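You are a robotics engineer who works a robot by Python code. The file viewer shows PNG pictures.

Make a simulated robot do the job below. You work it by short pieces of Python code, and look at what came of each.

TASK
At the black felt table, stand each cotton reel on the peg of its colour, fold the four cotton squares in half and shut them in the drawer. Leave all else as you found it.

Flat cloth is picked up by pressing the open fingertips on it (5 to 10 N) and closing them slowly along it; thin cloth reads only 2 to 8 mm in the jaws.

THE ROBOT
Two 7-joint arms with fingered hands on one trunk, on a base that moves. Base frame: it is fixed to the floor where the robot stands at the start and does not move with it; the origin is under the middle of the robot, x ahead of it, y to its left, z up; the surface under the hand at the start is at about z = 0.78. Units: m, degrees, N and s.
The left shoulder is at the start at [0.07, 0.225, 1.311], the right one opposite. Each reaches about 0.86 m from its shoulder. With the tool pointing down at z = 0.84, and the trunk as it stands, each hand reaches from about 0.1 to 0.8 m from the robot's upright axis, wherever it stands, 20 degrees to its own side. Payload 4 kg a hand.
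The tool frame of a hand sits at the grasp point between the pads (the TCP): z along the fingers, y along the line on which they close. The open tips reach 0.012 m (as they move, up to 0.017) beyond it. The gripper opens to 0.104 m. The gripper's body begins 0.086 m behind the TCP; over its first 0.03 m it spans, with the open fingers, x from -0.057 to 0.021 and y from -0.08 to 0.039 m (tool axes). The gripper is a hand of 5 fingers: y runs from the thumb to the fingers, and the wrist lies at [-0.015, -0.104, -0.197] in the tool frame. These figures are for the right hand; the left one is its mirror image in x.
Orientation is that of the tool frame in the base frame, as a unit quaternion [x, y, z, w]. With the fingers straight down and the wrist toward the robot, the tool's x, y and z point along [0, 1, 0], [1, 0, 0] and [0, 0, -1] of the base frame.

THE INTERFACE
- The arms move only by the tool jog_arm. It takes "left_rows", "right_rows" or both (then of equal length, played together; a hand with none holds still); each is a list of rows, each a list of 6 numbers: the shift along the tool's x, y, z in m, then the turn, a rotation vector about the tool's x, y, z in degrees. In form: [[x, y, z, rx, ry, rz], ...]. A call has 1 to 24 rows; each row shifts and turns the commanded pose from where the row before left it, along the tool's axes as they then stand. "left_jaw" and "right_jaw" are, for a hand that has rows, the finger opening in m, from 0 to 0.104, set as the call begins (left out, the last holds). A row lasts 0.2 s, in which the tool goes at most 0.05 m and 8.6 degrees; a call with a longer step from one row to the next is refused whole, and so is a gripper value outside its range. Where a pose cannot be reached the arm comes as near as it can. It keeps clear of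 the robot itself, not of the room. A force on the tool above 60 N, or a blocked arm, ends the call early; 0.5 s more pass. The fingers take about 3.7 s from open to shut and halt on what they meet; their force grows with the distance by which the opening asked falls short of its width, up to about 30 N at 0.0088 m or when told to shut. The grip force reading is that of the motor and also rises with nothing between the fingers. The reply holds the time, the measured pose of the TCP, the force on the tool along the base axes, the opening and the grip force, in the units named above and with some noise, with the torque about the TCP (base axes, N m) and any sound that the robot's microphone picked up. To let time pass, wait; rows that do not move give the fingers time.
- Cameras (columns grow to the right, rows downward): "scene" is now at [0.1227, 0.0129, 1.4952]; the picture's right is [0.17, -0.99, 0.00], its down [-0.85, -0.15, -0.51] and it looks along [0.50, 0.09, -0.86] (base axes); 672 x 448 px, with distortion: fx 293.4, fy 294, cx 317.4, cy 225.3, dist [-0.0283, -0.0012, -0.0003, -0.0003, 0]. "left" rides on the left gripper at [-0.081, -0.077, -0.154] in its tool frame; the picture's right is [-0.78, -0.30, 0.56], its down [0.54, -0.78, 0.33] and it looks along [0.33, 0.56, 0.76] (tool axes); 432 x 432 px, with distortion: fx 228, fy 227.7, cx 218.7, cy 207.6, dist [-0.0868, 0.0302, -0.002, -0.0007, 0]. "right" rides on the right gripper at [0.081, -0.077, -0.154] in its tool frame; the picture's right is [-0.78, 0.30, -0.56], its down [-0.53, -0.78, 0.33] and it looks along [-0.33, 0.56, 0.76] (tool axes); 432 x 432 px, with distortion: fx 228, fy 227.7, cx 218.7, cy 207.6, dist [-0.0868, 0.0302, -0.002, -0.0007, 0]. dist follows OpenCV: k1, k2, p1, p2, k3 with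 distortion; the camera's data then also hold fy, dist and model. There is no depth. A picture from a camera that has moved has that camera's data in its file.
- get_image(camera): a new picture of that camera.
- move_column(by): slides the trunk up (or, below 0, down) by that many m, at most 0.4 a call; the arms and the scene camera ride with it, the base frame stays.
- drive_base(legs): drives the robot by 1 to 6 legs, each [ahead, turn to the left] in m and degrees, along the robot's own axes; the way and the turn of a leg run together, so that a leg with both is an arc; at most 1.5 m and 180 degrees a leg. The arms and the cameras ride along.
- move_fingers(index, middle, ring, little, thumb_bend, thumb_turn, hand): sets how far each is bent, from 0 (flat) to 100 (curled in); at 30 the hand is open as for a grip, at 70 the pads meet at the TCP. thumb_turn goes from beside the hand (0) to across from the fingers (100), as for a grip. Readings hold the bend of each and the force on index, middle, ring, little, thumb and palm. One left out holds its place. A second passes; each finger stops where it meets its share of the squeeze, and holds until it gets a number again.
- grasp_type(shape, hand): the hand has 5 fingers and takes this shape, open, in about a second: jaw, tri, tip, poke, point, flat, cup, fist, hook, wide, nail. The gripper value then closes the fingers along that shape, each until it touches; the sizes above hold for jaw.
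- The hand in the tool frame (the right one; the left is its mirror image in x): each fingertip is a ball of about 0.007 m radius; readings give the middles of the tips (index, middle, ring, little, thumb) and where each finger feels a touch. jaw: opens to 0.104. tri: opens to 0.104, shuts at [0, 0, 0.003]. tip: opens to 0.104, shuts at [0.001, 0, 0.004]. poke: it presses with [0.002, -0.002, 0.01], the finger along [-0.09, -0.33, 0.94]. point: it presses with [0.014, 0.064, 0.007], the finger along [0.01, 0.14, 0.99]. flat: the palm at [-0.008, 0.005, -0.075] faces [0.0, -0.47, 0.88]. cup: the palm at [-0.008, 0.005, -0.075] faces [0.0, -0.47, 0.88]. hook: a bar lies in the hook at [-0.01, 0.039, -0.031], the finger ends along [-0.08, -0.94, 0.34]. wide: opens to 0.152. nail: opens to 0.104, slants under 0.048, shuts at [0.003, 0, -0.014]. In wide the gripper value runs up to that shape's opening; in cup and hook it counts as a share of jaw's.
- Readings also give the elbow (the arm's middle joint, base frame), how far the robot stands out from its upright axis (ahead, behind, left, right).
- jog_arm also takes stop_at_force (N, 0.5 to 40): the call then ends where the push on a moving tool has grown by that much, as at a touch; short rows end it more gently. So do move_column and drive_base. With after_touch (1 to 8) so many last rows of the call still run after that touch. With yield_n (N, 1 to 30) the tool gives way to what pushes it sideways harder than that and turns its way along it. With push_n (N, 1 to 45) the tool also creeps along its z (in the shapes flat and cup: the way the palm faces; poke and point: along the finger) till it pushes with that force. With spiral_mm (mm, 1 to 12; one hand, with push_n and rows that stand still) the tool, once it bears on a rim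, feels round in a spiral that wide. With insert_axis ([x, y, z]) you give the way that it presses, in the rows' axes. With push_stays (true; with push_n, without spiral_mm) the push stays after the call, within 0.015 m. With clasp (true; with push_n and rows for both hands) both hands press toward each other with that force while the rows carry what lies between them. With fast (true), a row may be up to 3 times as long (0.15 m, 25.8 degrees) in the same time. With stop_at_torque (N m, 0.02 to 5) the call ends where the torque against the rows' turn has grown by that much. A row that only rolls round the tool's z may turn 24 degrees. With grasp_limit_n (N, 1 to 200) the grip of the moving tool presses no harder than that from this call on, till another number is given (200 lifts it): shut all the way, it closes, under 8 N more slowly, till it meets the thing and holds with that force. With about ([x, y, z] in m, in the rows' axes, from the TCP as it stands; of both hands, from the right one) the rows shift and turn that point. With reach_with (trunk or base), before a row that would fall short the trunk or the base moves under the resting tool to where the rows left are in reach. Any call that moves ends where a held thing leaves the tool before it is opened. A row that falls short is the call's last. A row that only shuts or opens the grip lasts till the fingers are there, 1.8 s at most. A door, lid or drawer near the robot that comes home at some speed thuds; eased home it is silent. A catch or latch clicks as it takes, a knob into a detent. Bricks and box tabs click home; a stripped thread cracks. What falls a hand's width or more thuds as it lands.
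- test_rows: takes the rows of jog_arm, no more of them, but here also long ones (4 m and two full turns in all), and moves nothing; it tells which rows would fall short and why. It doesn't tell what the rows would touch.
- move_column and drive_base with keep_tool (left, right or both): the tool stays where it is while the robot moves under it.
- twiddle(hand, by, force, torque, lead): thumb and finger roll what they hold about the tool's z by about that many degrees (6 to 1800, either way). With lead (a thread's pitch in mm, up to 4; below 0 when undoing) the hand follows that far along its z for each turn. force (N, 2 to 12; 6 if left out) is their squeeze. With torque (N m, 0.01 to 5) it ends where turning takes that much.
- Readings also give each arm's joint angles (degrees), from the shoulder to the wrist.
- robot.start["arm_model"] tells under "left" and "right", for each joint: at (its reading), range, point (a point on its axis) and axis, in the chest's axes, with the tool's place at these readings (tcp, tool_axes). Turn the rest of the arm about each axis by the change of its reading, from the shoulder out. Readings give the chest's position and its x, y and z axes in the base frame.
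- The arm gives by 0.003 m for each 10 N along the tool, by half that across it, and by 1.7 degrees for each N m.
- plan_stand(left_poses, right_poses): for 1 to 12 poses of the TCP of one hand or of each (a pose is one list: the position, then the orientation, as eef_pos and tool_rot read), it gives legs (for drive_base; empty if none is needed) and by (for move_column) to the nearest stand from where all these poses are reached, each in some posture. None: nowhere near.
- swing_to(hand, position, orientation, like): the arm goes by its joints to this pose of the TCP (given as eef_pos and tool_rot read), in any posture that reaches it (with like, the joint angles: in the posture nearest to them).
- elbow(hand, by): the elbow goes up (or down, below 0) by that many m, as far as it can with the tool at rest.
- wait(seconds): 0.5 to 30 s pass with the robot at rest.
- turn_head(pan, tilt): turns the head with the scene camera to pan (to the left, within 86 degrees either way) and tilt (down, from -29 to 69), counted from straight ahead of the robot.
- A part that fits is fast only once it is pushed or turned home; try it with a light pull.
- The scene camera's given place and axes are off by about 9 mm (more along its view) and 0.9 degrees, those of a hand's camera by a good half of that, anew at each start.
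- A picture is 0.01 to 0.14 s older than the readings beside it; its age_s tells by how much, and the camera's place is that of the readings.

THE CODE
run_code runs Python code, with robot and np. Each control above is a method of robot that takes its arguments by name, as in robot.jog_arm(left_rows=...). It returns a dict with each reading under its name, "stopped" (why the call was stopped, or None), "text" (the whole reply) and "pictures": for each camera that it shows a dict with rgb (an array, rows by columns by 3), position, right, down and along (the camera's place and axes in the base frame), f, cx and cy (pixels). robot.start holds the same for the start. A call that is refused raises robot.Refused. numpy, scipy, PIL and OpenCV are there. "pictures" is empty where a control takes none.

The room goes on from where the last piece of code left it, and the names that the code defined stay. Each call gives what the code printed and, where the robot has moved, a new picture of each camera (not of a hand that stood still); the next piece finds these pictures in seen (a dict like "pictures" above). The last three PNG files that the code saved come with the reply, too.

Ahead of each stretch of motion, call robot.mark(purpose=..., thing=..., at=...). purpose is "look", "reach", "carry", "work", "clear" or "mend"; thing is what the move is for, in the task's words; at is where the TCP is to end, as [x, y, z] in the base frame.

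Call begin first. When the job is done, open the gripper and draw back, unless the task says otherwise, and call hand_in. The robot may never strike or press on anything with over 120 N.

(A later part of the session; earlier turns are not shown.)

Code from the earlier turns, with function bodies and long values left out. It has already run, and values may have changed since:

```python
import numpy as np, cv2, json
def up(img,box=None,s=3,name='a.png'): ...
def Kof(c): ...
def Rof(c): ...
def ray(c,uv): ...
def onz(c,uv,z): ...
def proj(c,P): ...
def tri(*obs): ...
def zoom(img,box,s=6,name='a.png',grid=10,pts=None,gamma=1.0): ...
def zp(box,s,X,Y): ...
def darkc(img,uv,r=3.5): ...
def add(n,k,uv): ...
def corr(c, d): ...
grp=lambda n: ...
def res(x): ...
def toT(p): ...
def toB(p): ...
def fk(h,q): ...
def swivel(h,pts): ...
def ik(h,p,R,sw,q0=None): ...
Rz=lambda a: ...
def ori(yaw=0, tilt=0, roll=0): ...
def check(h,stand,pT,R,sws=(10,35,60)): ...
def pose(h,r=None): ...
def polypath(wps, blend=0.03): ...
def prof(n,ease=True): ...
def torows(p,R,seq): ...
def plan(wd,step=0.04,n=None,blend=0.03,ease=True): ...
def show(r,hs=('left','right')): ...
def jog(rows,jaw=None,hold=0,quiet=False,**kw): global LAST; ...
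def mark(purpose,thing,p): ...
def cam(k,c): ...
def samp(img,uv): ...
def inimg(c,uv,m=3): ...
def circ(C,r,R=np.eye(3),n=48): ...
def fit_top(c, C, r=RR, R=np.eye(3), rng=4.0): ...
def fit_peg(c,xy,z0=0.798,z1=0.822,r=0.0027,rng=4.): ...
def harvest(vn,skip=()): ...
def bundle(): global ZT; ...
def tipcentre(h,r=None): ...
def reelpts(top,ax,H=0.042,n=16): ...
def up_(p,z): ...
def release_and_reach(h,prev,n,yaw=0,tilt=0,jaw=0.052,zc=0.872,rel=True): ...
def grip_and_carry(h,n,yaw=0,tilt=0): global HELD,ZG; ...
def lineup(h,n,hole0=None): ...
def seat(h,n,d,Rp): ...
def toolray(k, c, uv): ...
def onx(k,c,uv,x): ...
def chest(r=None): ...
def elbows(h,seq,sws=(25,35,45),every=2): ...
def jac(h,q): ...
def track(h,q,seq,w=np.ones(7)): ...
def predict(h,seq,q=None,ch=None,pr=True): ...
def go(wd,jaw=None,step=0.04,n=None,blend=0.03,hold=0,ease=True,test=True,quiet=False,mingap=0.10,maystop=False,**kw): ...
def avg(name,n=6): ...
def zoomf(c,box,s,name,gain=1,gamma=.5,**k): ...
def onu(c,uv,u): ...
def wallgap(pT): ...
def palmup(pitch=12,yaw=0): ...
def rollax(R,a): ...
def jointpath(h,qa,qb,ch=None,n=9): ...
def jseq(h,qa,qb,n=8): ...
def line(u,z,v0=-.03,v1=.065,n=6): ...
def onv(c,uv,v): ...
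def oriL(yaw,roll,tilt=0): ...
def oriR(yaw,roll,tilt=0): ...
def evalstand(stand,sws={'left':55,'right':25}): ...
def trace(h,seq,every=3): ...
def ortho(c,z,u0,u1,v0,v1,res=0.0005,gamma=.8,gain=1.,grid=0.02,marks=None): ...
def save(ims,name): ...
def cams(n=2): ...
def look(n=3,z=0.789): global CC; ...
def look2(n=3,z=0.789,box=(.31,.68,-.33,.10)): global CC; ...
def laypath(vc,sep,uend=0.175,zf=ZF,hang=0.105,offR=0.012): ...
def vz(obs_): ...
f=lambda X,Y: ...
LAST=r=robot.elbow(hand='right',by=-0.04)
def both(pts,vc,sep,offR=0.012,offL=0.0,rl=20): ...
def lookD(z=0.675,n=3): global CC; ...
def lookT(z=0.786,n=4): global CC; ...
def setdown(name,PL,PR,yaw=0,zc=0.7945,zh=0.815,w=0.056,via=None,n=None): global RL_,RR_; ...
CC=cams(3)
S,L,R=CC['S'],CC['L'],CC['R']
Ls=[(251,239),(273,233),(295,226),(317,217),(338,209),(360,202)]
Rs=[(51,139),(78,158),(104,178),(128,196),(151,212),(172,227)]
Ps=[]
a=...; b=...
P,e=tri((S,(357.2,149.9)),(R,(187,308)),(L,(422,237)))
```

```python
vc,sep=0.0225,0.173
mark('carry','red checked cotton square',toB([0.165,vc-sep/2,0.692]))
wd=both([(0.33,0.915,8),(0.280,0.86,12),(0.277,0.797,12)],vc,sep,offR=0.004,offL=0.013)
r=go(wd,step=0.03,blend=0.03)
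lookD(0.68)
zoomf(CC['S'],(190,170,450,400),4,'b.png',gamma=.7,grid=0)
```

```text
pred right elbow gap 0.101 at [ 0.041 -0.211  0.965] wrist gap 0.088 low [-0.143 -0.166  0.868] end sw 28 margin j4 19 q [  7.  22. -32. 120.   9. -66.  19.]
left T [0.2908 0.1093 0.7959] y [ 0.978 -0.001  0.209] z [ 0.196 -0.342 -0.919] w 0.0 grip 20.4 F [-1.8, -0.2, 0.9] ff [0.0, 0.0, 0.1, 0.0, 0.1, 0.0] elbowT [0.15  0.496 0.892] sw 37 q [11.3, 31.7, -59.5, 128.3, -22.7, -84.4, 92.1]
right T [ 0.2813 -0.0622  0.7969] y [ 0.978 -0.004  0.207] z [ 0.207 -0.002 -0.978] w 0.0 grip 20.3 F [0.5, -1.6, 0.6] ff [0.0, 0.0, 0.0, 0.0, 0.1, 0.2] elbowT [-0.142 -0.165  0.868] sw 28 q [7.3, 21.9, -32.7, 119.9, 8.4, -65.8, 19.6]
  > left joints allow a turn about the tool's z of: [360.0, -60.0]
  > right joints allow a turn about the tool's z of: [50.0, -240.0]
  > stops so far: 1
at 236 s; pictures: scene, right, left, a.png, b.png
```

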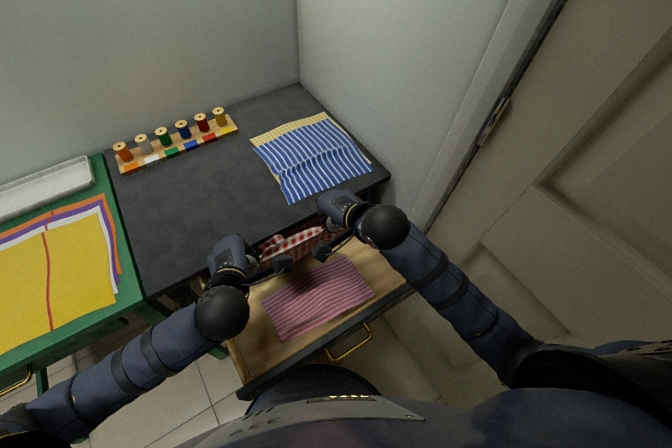

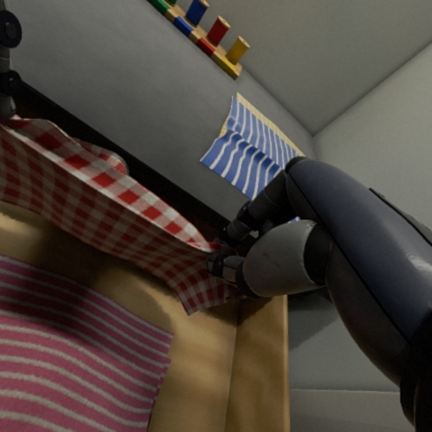

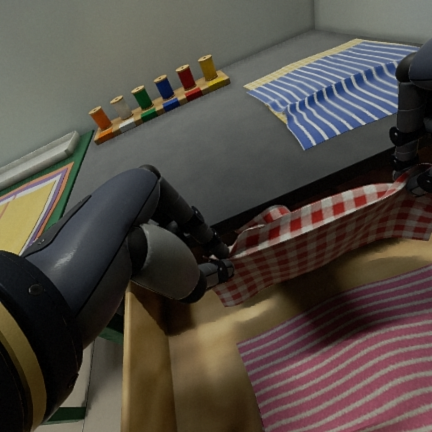

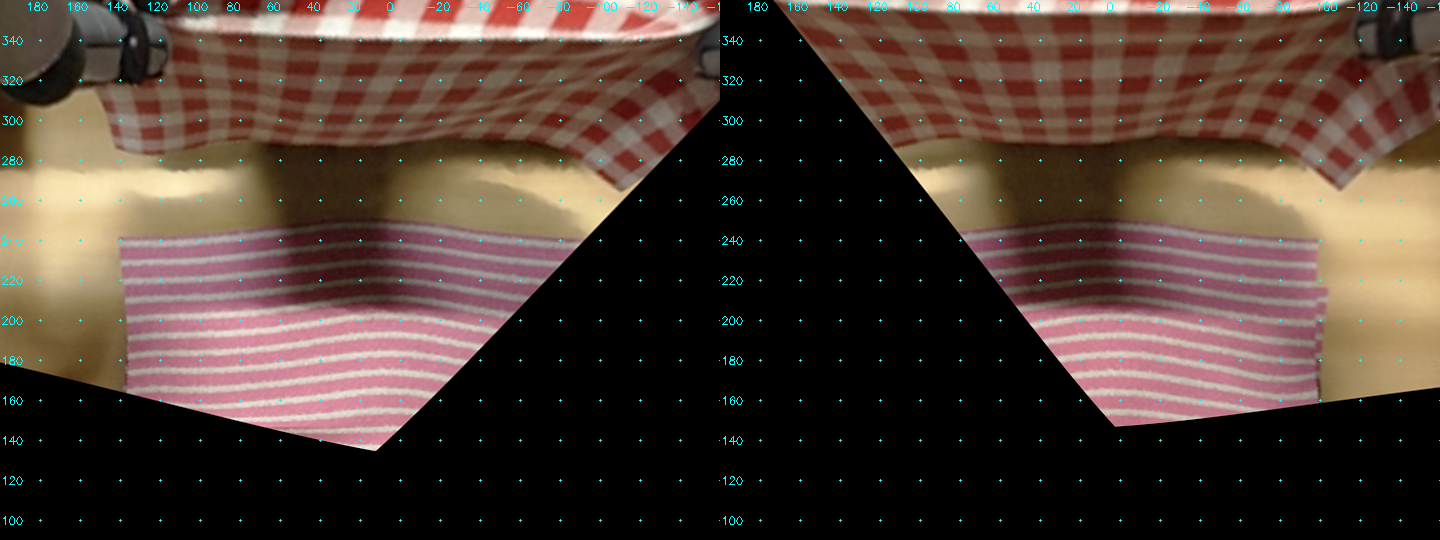

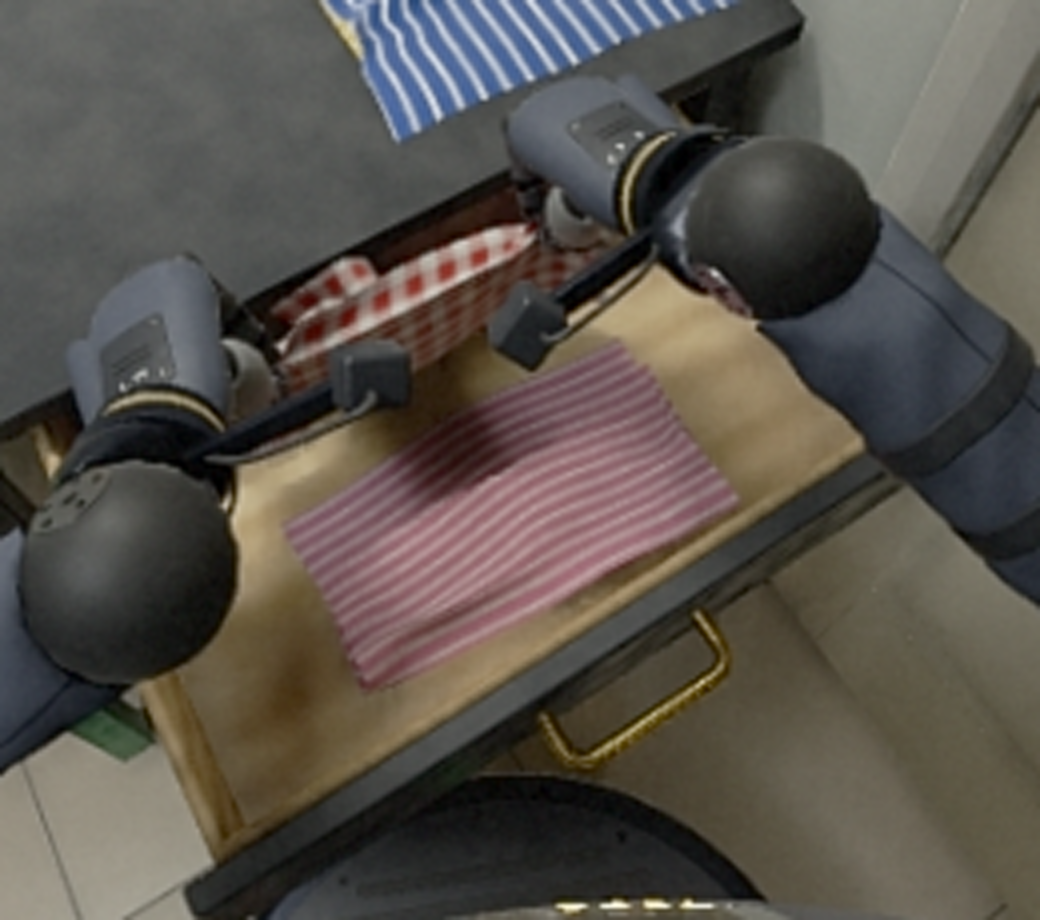

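```python
wd=both([(0.275,0.772,11),(0.243,0.759,9),(0.20,0.732,6),(0.176,0.703,4),(0.163,0.693,4)],vc,sep+0.002,offR=0.004,offL=0.009)
r=go(wd,step=0.015,blend=0.012)
lookD(0.68)
zoomf(CC['S'],(190,170,450,400),4,'b.png',gamma=.7,grid=0)
```

```text
pred right elbow gap 0.142 at [-0.211 -0.17   0.876] wrist gap 0.210 low [-0.147 -0.165  0.868] end sw 33 margin j4 22 q [-11.  30. -32. 120.   4. -54.  22.]
left T [0.1716 0.1097 0.6937] y [ 0.998 -0.005  0.069] z [ 0.063 -0.344 -0.937] w 0.0 grip 19.9 F [0.3, -1.9, -0.1] ff [0.1, 0.0, 0.1, 0.1, 0.0, 0.1] elbowT [0.078 0.502 0.872] sw 16 q [-1.6, 27.6, -69.1, 119.2, -35.2, -79.0, 104.0]
right T [ 0.1675 -0.0654  0.6935] y [ 0.997 -0.003  0.074] z [ 0.074  0.    -0.997] w 0.0 grip 19.8 F [1.4, 0.7, 2.0] ff [0.0, 0.1, 0.1, 0.0, 0.1, 0.1] elbowT [-0.25  -0.166  0.885] sw 33 q [-11.7, 30.1, -31.7, 120.2, 4.0, -53.9, 21.8]
  > left joints allow a turn about the tool's z of: [350.0, -80.0]
  > right joints allow a turn about the tool's z of: [60.0, -270.0]
  > stops so far: 1
at 239 s; pictures: scene, right, left, a.png, b.png
```

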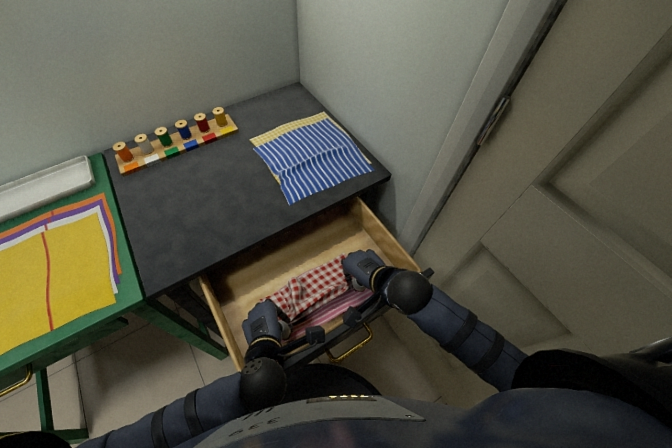

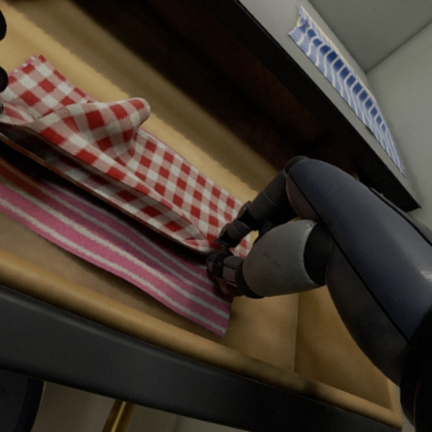

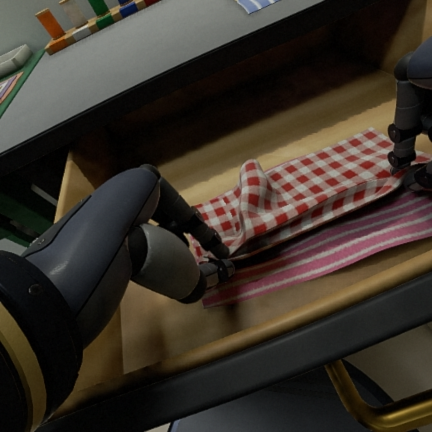

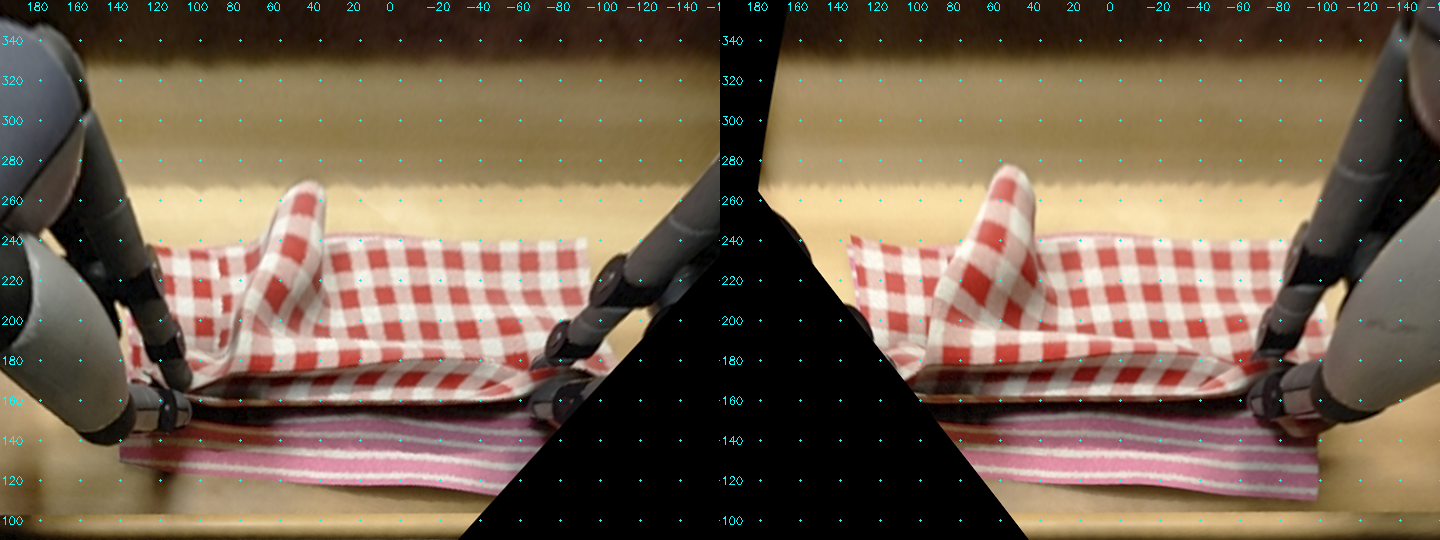

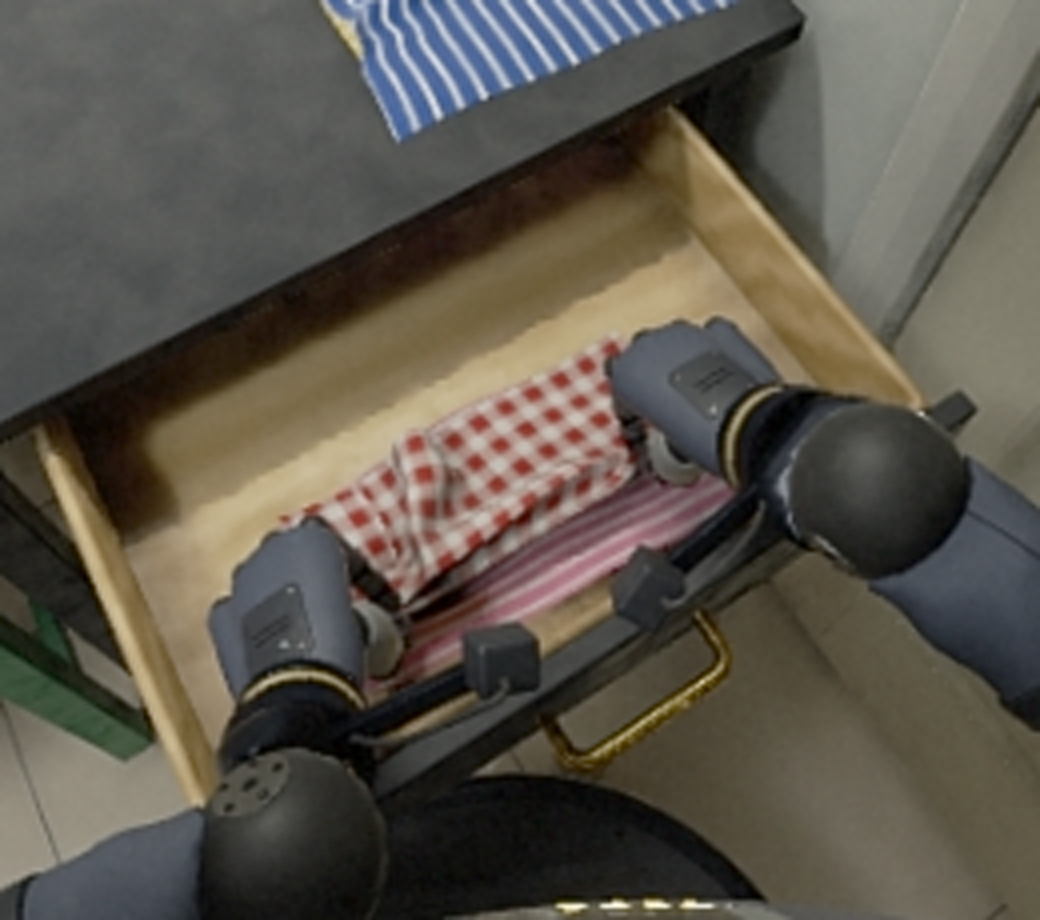

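```python
mark('clear','red checked cotton square',toB([0.167,vc-sep/2,0.74]))
r=jog({'left':[[0]*6],'right':[[0]*6]},jaw=0.024,quiet=True)
wd=both([(0.163,0.715,5),(0.172,0.745,7)],vc,sep+0.002,offR=0.004,offL=0.009)
r=go(wd,step=0.015,blend=0.012)
lookD(0.68)
zoomf(CC['S'],(190,170,450,400),4,'b.png',gamma=.7,grid=0)
```

```text
pred right elbow gap 0.137 at [-0.245 -0.175  0.887] wrist gap 0.232 low [-0.25  -0.168  0.886] end sw 33 margin j4 16 q [-10.  31. -30. 128.   5. -60.  22.]
left T [0.1808 0.11   0.7447] y [0.993 0.003 0.12 ] z [ 0.114 -0.34  -0.934] w 0.0265 grip 0.1 F [-0.1, 0.8, -2.1] ff [0.0, 0.0, 0.1, 0.0, 0.0, 0.0] elbowT [0.083 0.498 0.872] sw 16 q [-0.4, 27.3, -68.9, 126.9, -36.4, -86.1, 98.7]
right T [ 0.1763 -0.0647  0.7452] y [0.993 0.005 0.115] z [ 0.115  0.002 -0.993] w 0.0264 grip 0.0 F [-0.3, -0.3, -0.8] ff [0.0, 0.0, 0.0, 0.0, 0.0, 0.0] elbowT [-0.243 -0.175  0.888] sw 33 q [-10.0, 31.1, -30.4, 127.7, 6.0, -59.9, 21.7]
  > left joints allow a turn about the tool's z of: [280.0, -70.0]
  > right joints allow a turn about the tool's z of: [60.0, -280.0]
  > stops so far: 1
at 241 s; pictures: scene, right, left, a.png, b.png
```

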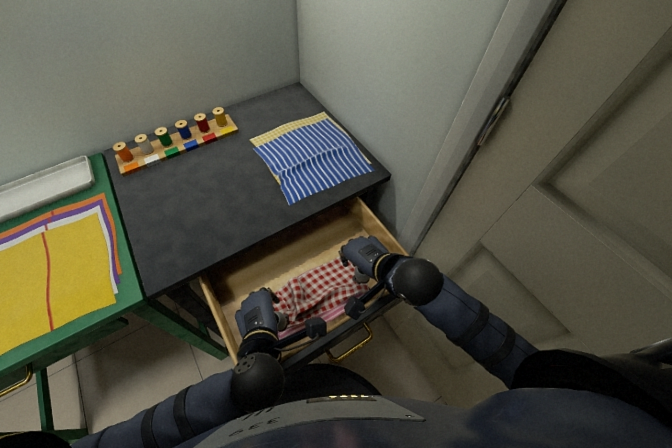

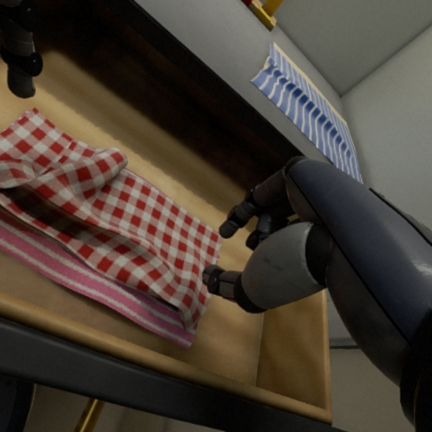

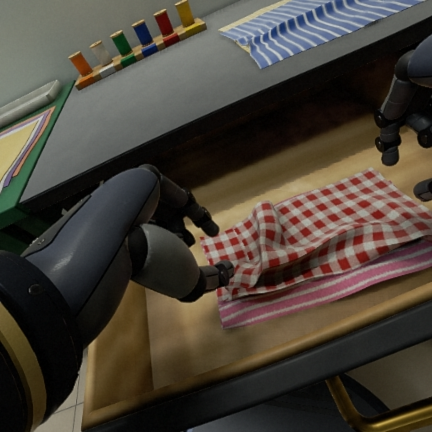

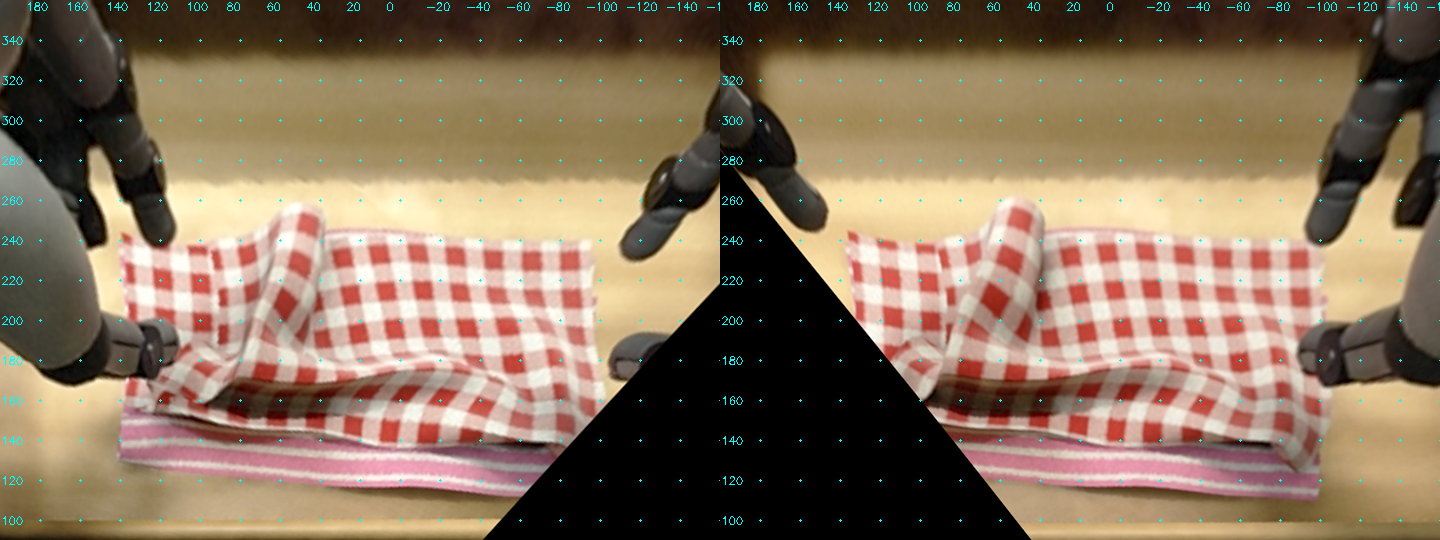

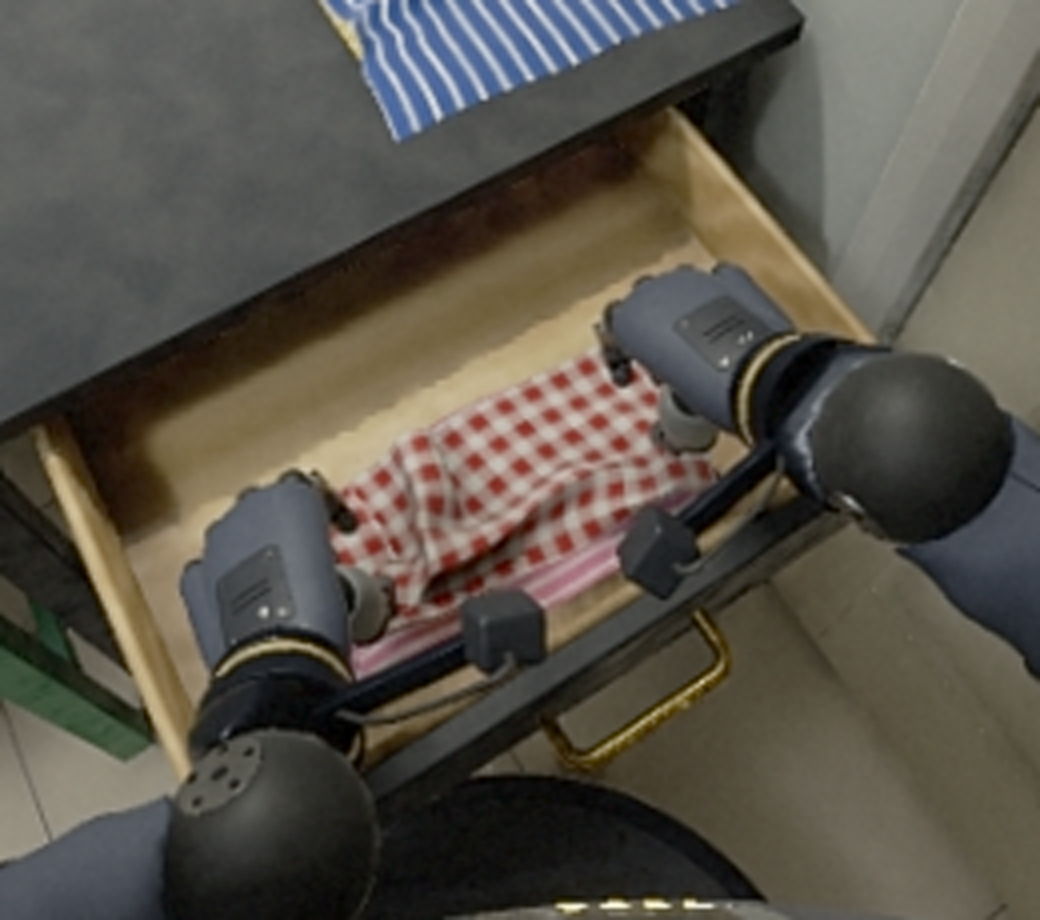

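```python
CC=cams(5); S,L,R=CC['S'],CC['L'],CC['R']
a=zoomf(L,(195,185,345,335),7,'a.png',gamma=.6,gain=1.3,grid=10)
b=zoomf(R,(0,95,235,355),5,'b.png',gamma=.6,gain=1.3,grid=10)
```

```text
at 241 s; pictures: a.png, b.png
```

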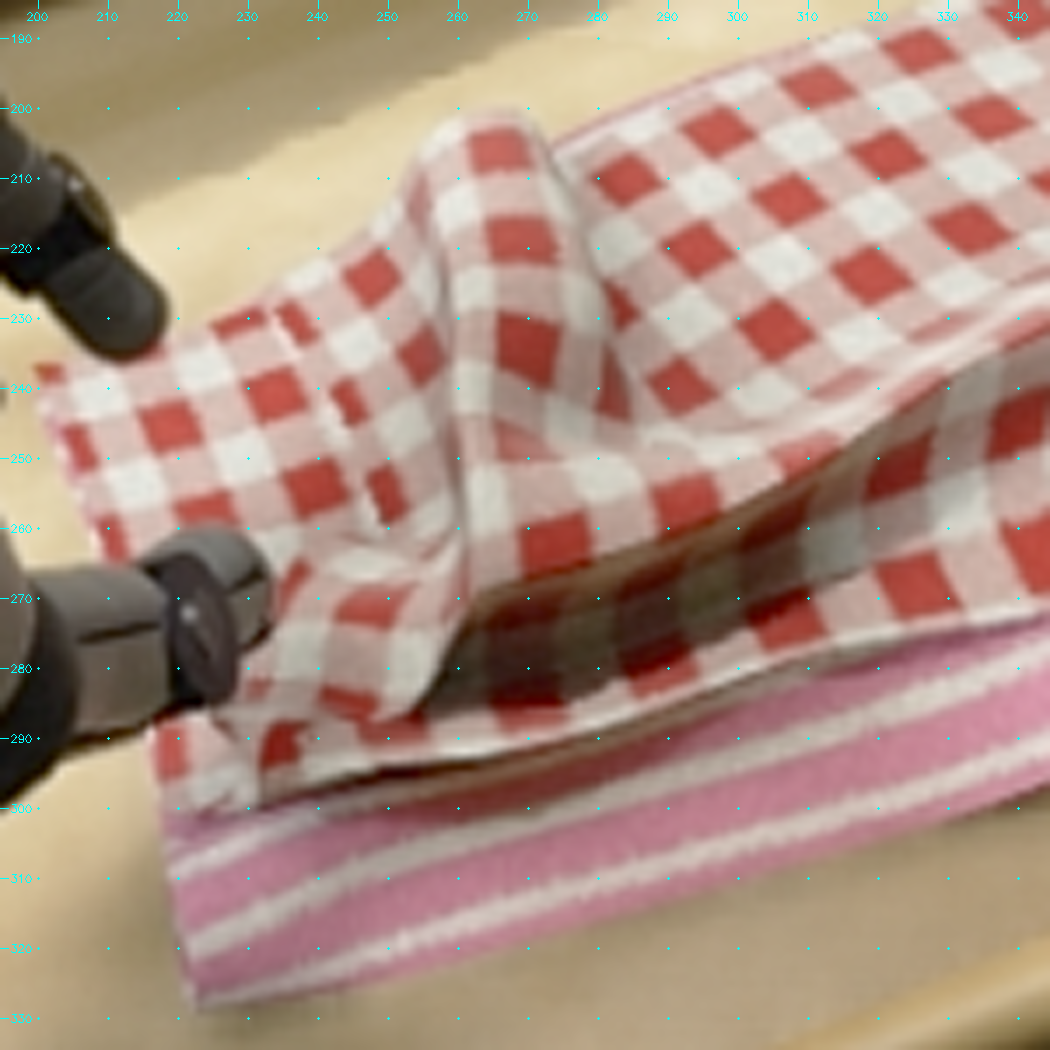

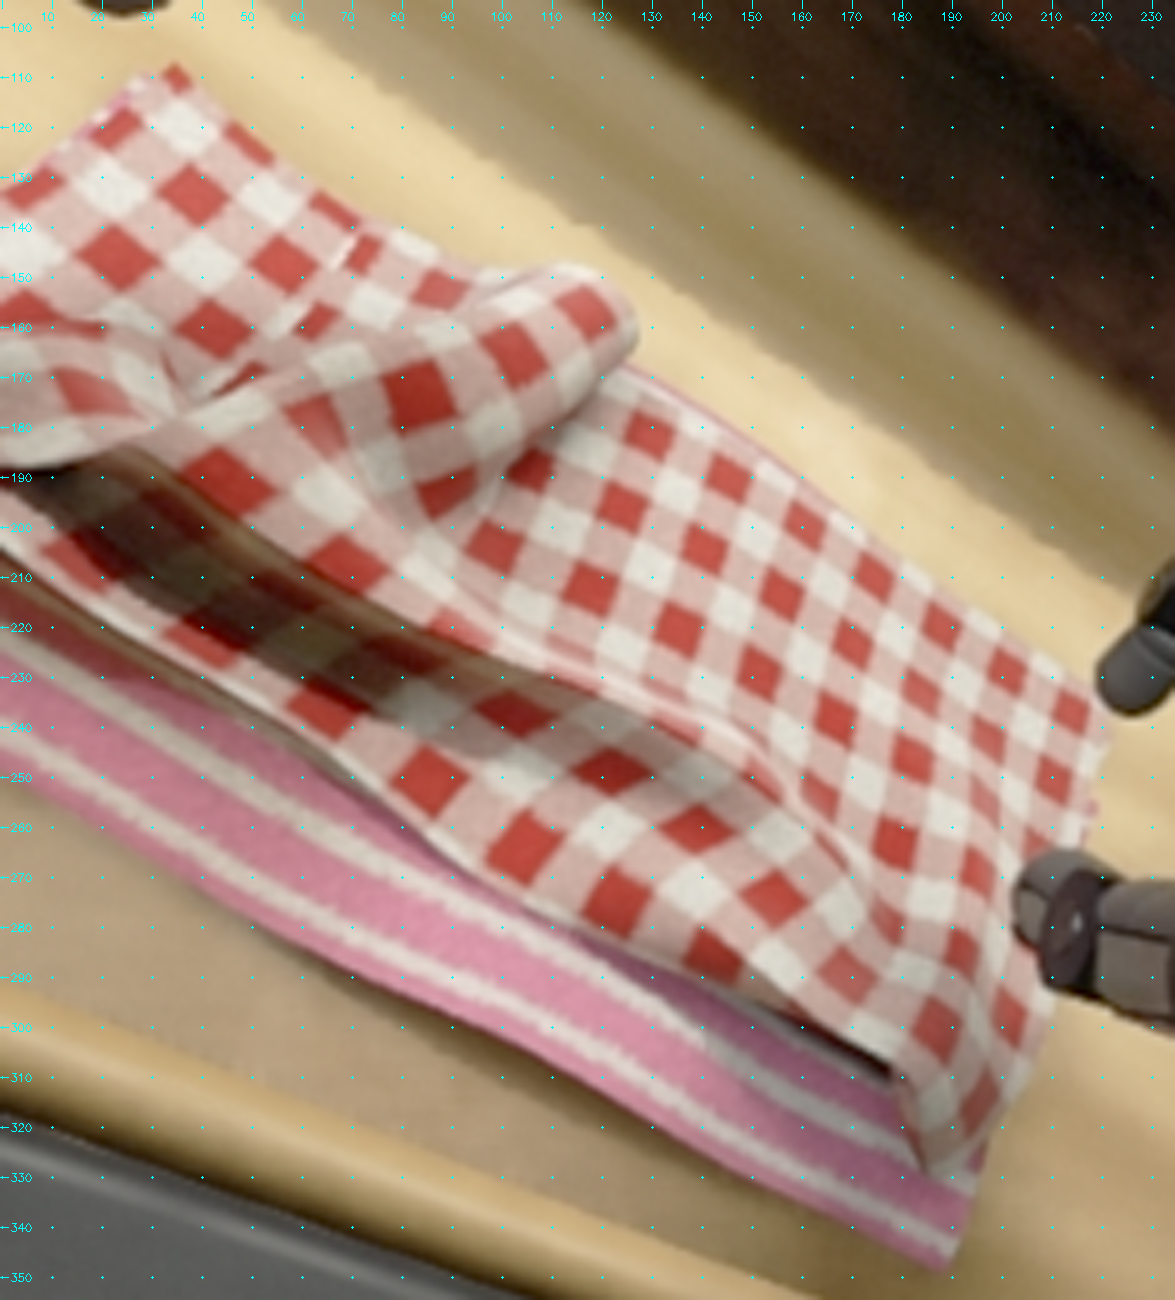

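```python
print(toT(tri((L,(232.5,229)),(R,(71,141)))[0]), toT(tri((L,(199.5,236.5)),(R,(34.5,107)))[0]))
mark('mend','red checked cotton square',toB([0.219,0.080,0.686]))
RLd,RRd=oriL(0,20,2),oriR(0,0,2)
r=go({'left':[(toB([0.214,0.090,0.725]),RLd),(toB([0.219,0.081,0.70]),RLd),(toB([0.219,0.080,0.6865]),RLd)],'right':[(toB([0.195,-0.080,0.725]),RRd),(toB([0.197,-0.081,0.70]),RRd),(toB([0.197,-0.081,0.6865]),RRd)]},jaw=0.013,step=0.015,blend=0.01)
r=jog({'left':[[0]*6]*5,'right':[[0]*6]*5},push_n=4)
lookD(0.675)
```

```text
[0.2438 0.0967 0.6674] [0.2502 0.1409 0.6723]
  pred right elbow gap 0.132 at [-0.213 -0.18   0.882] wrist gap 0.206 low [-0.215 -0.174  0.879] end sw 35 margin j4 17 q [ -5.  29. -32. 114.   9. -56.  19.]
left T [0.22   0.0795 0.6866] y [0.999 0.004 0.039] z [ 0.038 -0.347 -0.937] w 0.0146 grip 0.1 F [0.0, -0.7, 0.5] ff [0.0, 0.1, 0.0, 0.0, 0.1, 0.0] elbowT [0.102 0.472 0.867] sw 24 q [4.3, 24.1, -64.5, 113.1, -26.4, -76.0, 100.7]
right T [ 0.1972 -0.0816  0.6855] y [ 0.999 -0.002  0.041] z [ 0.041 -0.002 -0.999] w 0.0129 grip 0.1 F [-1.0, 0.4, 2.1] ff [0.0, 0.0, 0.0, 0.1, 0.0, 0.0] elbowT [-0.217 -0.172  0.879] sw 34 q [-5.1, 28.7, -32.1, 114.3, 8.9, -55.7, 19.1]
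  > left joints allow a turn about the tool's z of: [360.0, -70.0]
  > right joints allow a turn about the tool's z of: [60.0, -250.0]
  > stops so far: 1
left T [0.2201 0.0774 0.6818] y [0.999 0.004 0.039] z [ 0.038 -0.347 -0.937] w 0.0146 grip 0.0 F [-0.3, 0.7, 0.8] ff [0.1, 0.0, 0.1, 0.1, 0.0, 0.0] elbowT [0.1   0.47  0.866] sw 24 q [4.3, 23.7, -64.5, 111.9, -26.6, -75.3, 101.0]
right T [ 0.1972 -0.0816  0.6834] y [ 0.999 -0.002  0.041] z [ 0.041 -0.002 -0.999] w 0.0129 grip 0.1 F [1.2, 0.1, 3.0] ff [0.1, 0.0, 0.0, 0.0, 0.1, 0.0] elbowT [-0.217 -0.172  0.879] sw 34 q [-5.2, 28.6, -32.1, 113.9, 8.8, -55.3, 19.1]
  > left joints allow a turn about the tool's z of: [360.0, -70.0]
  > right joints allow a turn about the tool's z of: [60.0, -250.0]
  > stops so far: 1
at 245 s; pictures: scene, right, left, a.png
```

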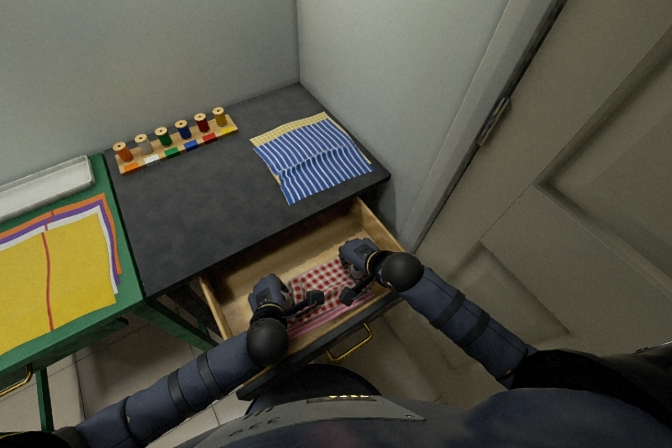

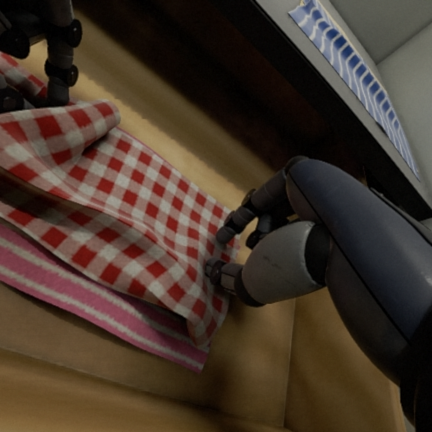

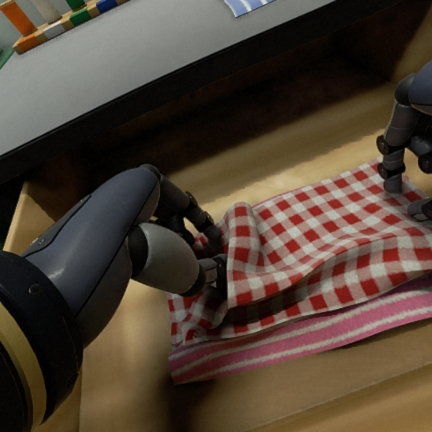

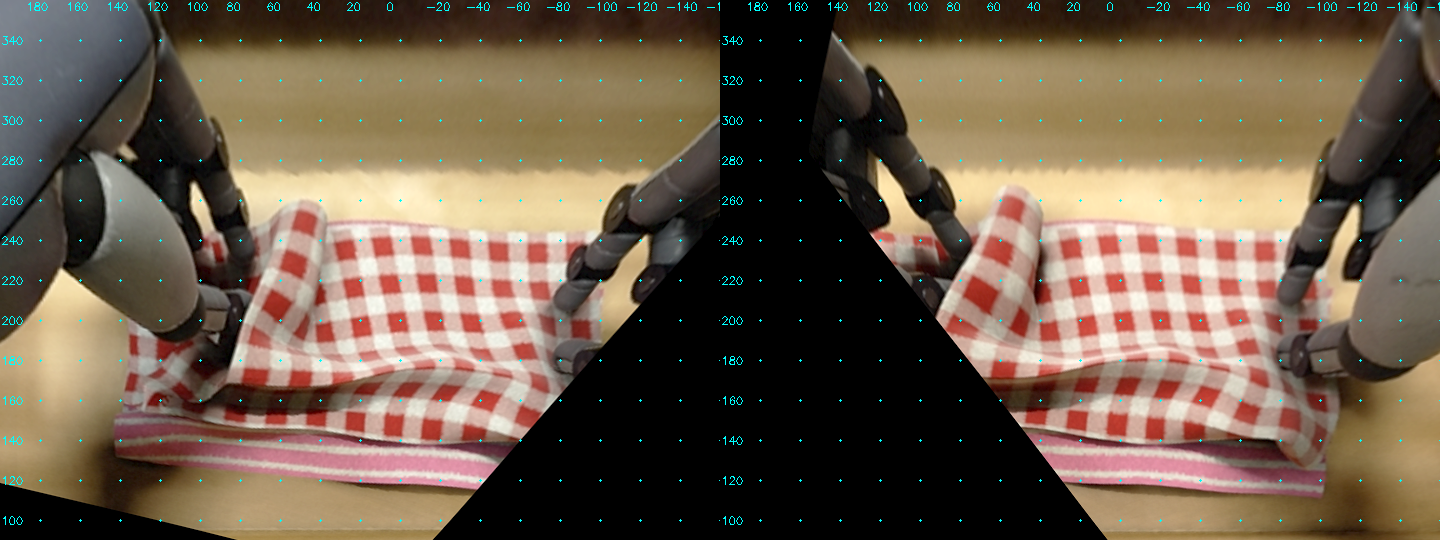

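```python
show(LAST); print(LAST['time_s'])
CC=cams(3); S,L,R=CC['S'],CC['L'],CC['R']
print(np.round(L['position'],4),np.round(R['position'],4))
for h in ('left','right'):
    p,Rm=pose(h); print(h,[np.round(toT(p+Rm@np.array(t)),4) for t in np.array(LAST[h+'_fingertips'])[[0,4]]])
save([cv2.resize((255*np.clip(CC[k]['f32']*1.3/255,0,1)**.6).astype(np.uint8),None,fx=1.7,fy=1.7,interpolation=cv2.INTER_CUBIC) for k in 'LR'],'a.png')
```

```text
left T [0.2201 0.0774 0.6818] y [0.999 0.004 0.039] z [ 0.038 -0.347 -0.937] w 0.0146 grip 0.0 F [-0.3, 0.7, 0.8] ff [0.1, 0.0, 0.1, 0.1, 0.0, 0.0] elbowT [0.1   0.47  0.866] sw 24 q [4.3, 23.7, -64.5, 111.9, -26.6, -75.3, 101.0]
right T [ 0.1972 -0.0816  0.6834] y [ 0.999 -0.002  0.041] z [ 0.041 -0.002 -0.999] w 0.0129 grip 0.1 F [1.2, 0.1, 3.0] ff [0.1, 0.0, 0.0, 0.0, 0.1, 0.0] elbowT [-0.217 -0.172  0.879] sw 34 q [-5.2, 28.6, -32.1, 113.9, 8.8, -55.3, 19.1]
  > left joints allow a turn about the tool's z of: [360.0, -70.0]
  > right joints allow a turn about the tool's z of: [60.0, -250.0]
  > stops so far: 1
244.5
[0.1187 0.0718 0.8609] [0.1129 0.0146 0.832 ]
left [array([0.2328, 0.0755, 0.6786]), array([0.2049, 0.0763, 0.6782])]
right [array([ 0.2109, -0.081 ,  0.6793]), array([ 0.1831, -0.0819,  0.6796])]
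at 245 s; pictures: a.png
```

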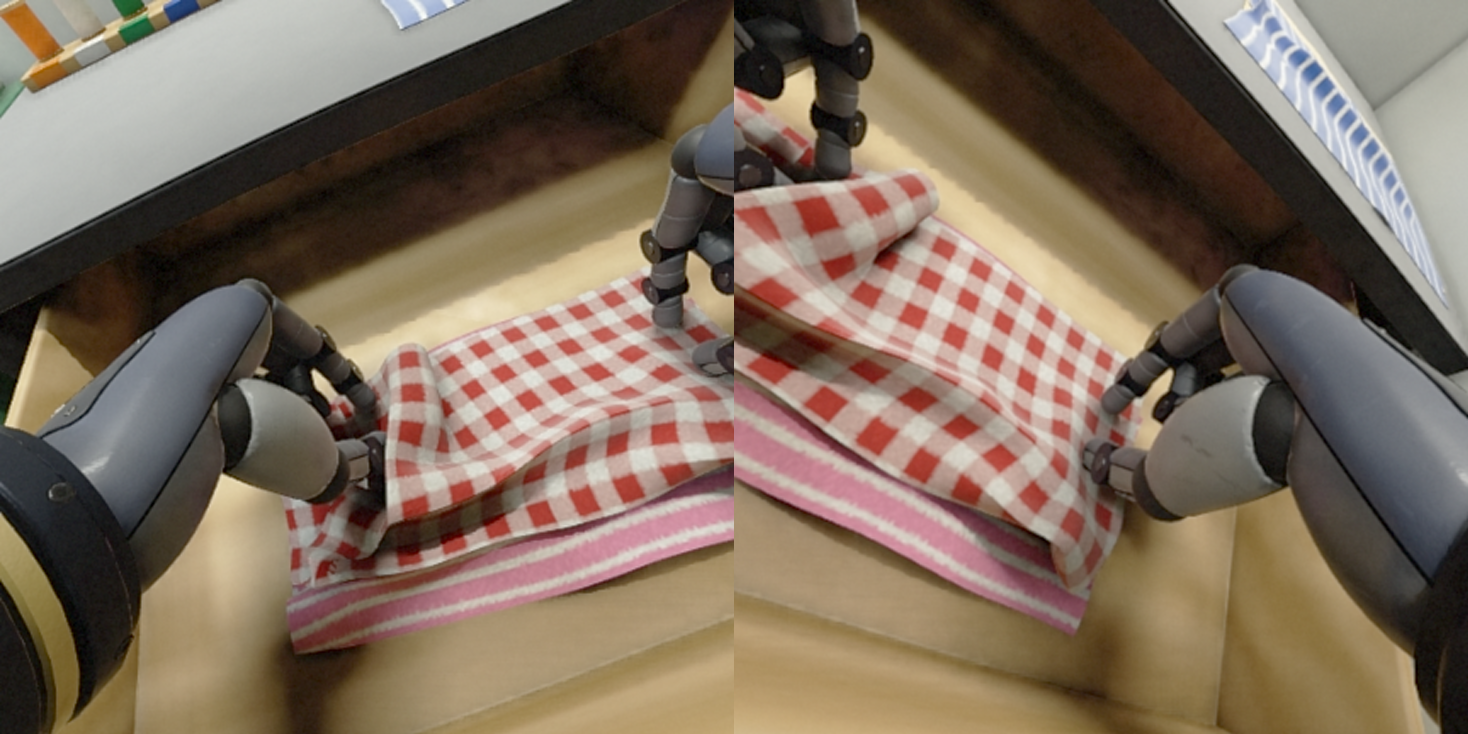

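```python
pL=toT(pose('left')[0])
tgt=pL+[0.016,0.052,0.0]
mark('mend','red checked cotton square',toB(tgt))
r=go({'left':[(toB(tgt),oriL(0,14,2))]},step=0.009)
lookD(0.675)
zoomf(CC['S'],(190,170,450,400),4,'b.png',gamma=.7,grid=0)
```

```text
left T [0.2365 0.1294 0.6816] y [ 0.999 -0.008  0.035] z [ 0.032 -0.242 -0.97 ] w 0.0146 grip 0.0 F [0.0, -0.7, -1.2] ff [0.1, 0.0, 0.1, 0.0, 0.0, 0.0] elbowT [0.113 0.502 0.881] sw 32 q [4.2, 30.2, -62.8, 116.3, -22.3, -78.4, 96.7]
  > left joints allow a turn about the tool's z of: [350.0, -80.0]
  > stops so far: 1
at 247 s; pictures: scene, left, a.png, b.png
```

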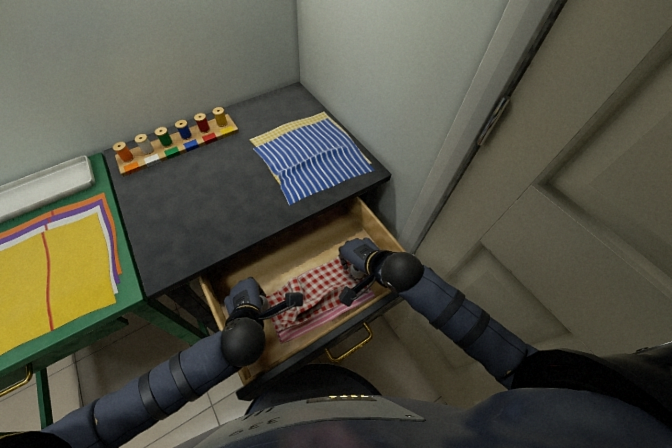

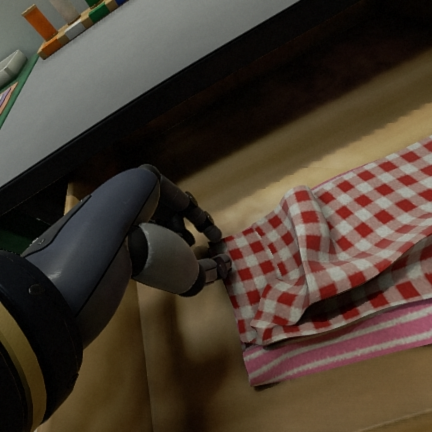

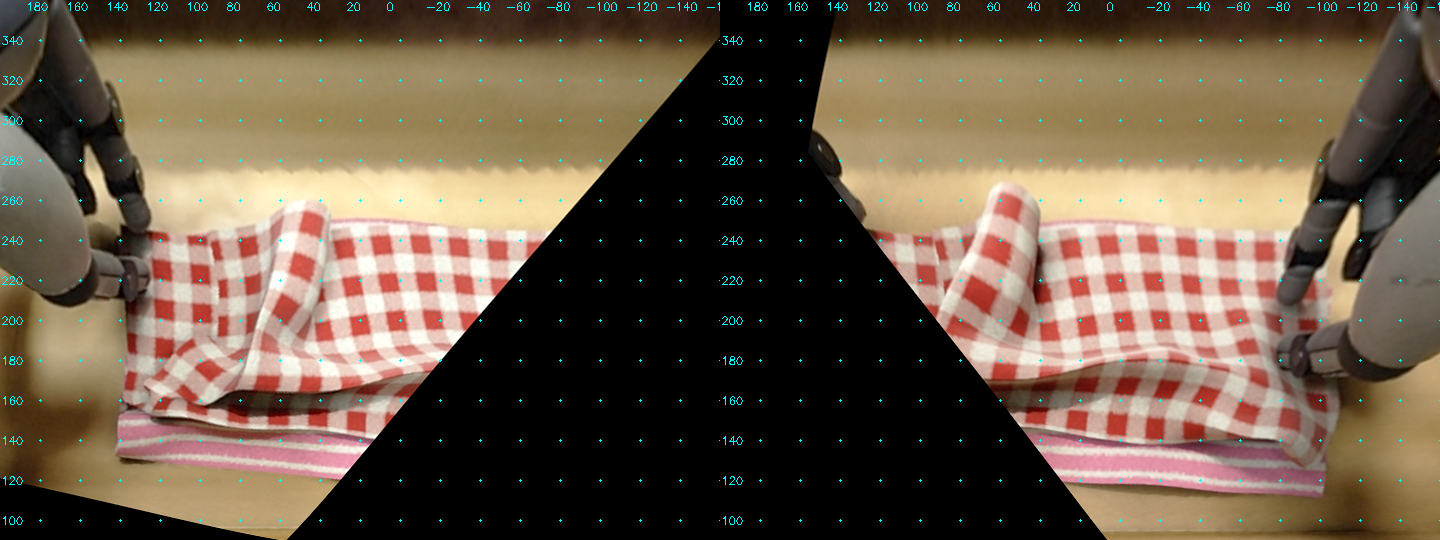

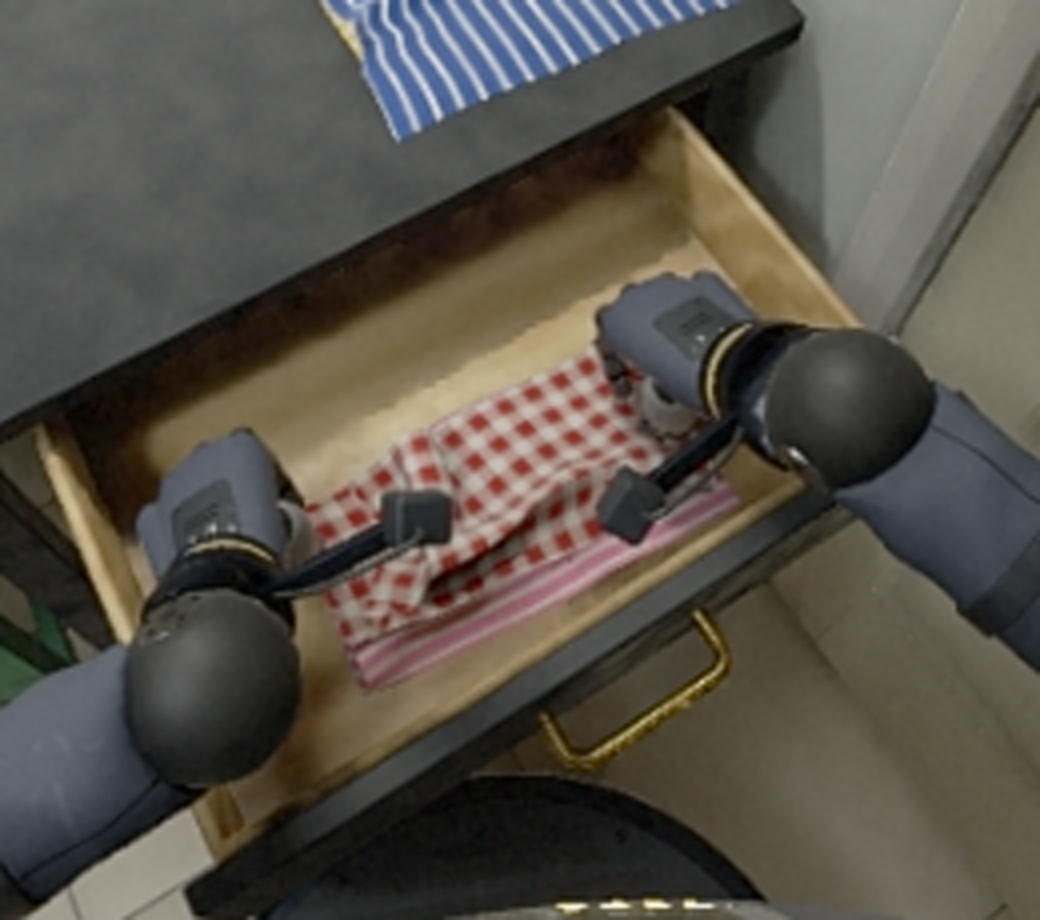

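```python
mark('mend','red checked cotton square',toB([0.221,0.085,0.679]))
RLd=oriL(0,18,1)
r=go({'left':[(toB([0.232,0.120,0.694]),oriL(0,16,1)),(toB([0.222,0.090,0.694]),RLd),(toB([0.221,0.0865,0.681]),RLd)]},step=0.015,blend=0.008)
r=jog({'left':[[0]*6]*9,'right':[[0]*6]*9},push_n=6)
for h in ('left','right'):
    p,Rm=pose(h); print(h,[np.round(toT(p+Rm@np.array(t)),4) for t in np.array(LAST[h+'_fingertips'])[[0,4]]])
lookD(0.672)
```

```text
left T [0.2202 0.0863 0.6808] y [1.    0.001 0.018] z [ 0.017 -0.306 -0.952] w 0.0146 grip 0.1 F [0.7, -0.3, -0.2] ff [0.1, 0.0, 0.0, 0.1, 0.1, 0.0] elbowT [0.105 0.471 0.867] sw 25 q [4.9, 24.2, -64.3, 112.7, -24.2, -77.7, 98.9]
  > left joints allow a turn about the tool's z of: [360.0, -70.0]
  > stops so far: 1
left T [0.2204 0.0849 0.6762] y [1.    0.001 0.016] z [ 0.016 -0.308 -0.951] w 0.0126 grip 0.1 F [-1.3, 1.2, 6.4] ff [0.0, 0.0, 0.0, 0.0, 0.1, 0.1] elbowT [0.104 0.47  0.867] sw 25 q [4.8, 23.9, -64.2, 111.6, -24.3, -76.8, 99.2]
right T [ 0.1968 -0.0812  0.6768] y [ 0.999 -0.002  0.041] z [ 0.041 -0.002 -0.999] w 0.0131 grip 0.1 F [0.0, 0.0, 4.4] ff [0.0, 0.0, 0.0, 0.1, 0.0, 0.1] elbowT [-0.217 -0.17   0.878] sw 34 q [-5.4, 28.4, -32.3, 112.7, 8.5, -54.1, 19.0]
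  > left joints allow a turn about the tool's z of: [360.0, -70.0]
  > right joints allow a turn about the tool's z of: [60.0, -250.0]
  > stops so far: 1
left [array([0.2331, 0.0832, 0.6727]), array([0.2065, 0.0844, 0.6735])]
right [array([ 0.2105, -0.0807,  0.6727]), array([ 0.1826, -0.0815,  0.673 ])]
at 250 s; pictures: scene, right, left, a.png
```

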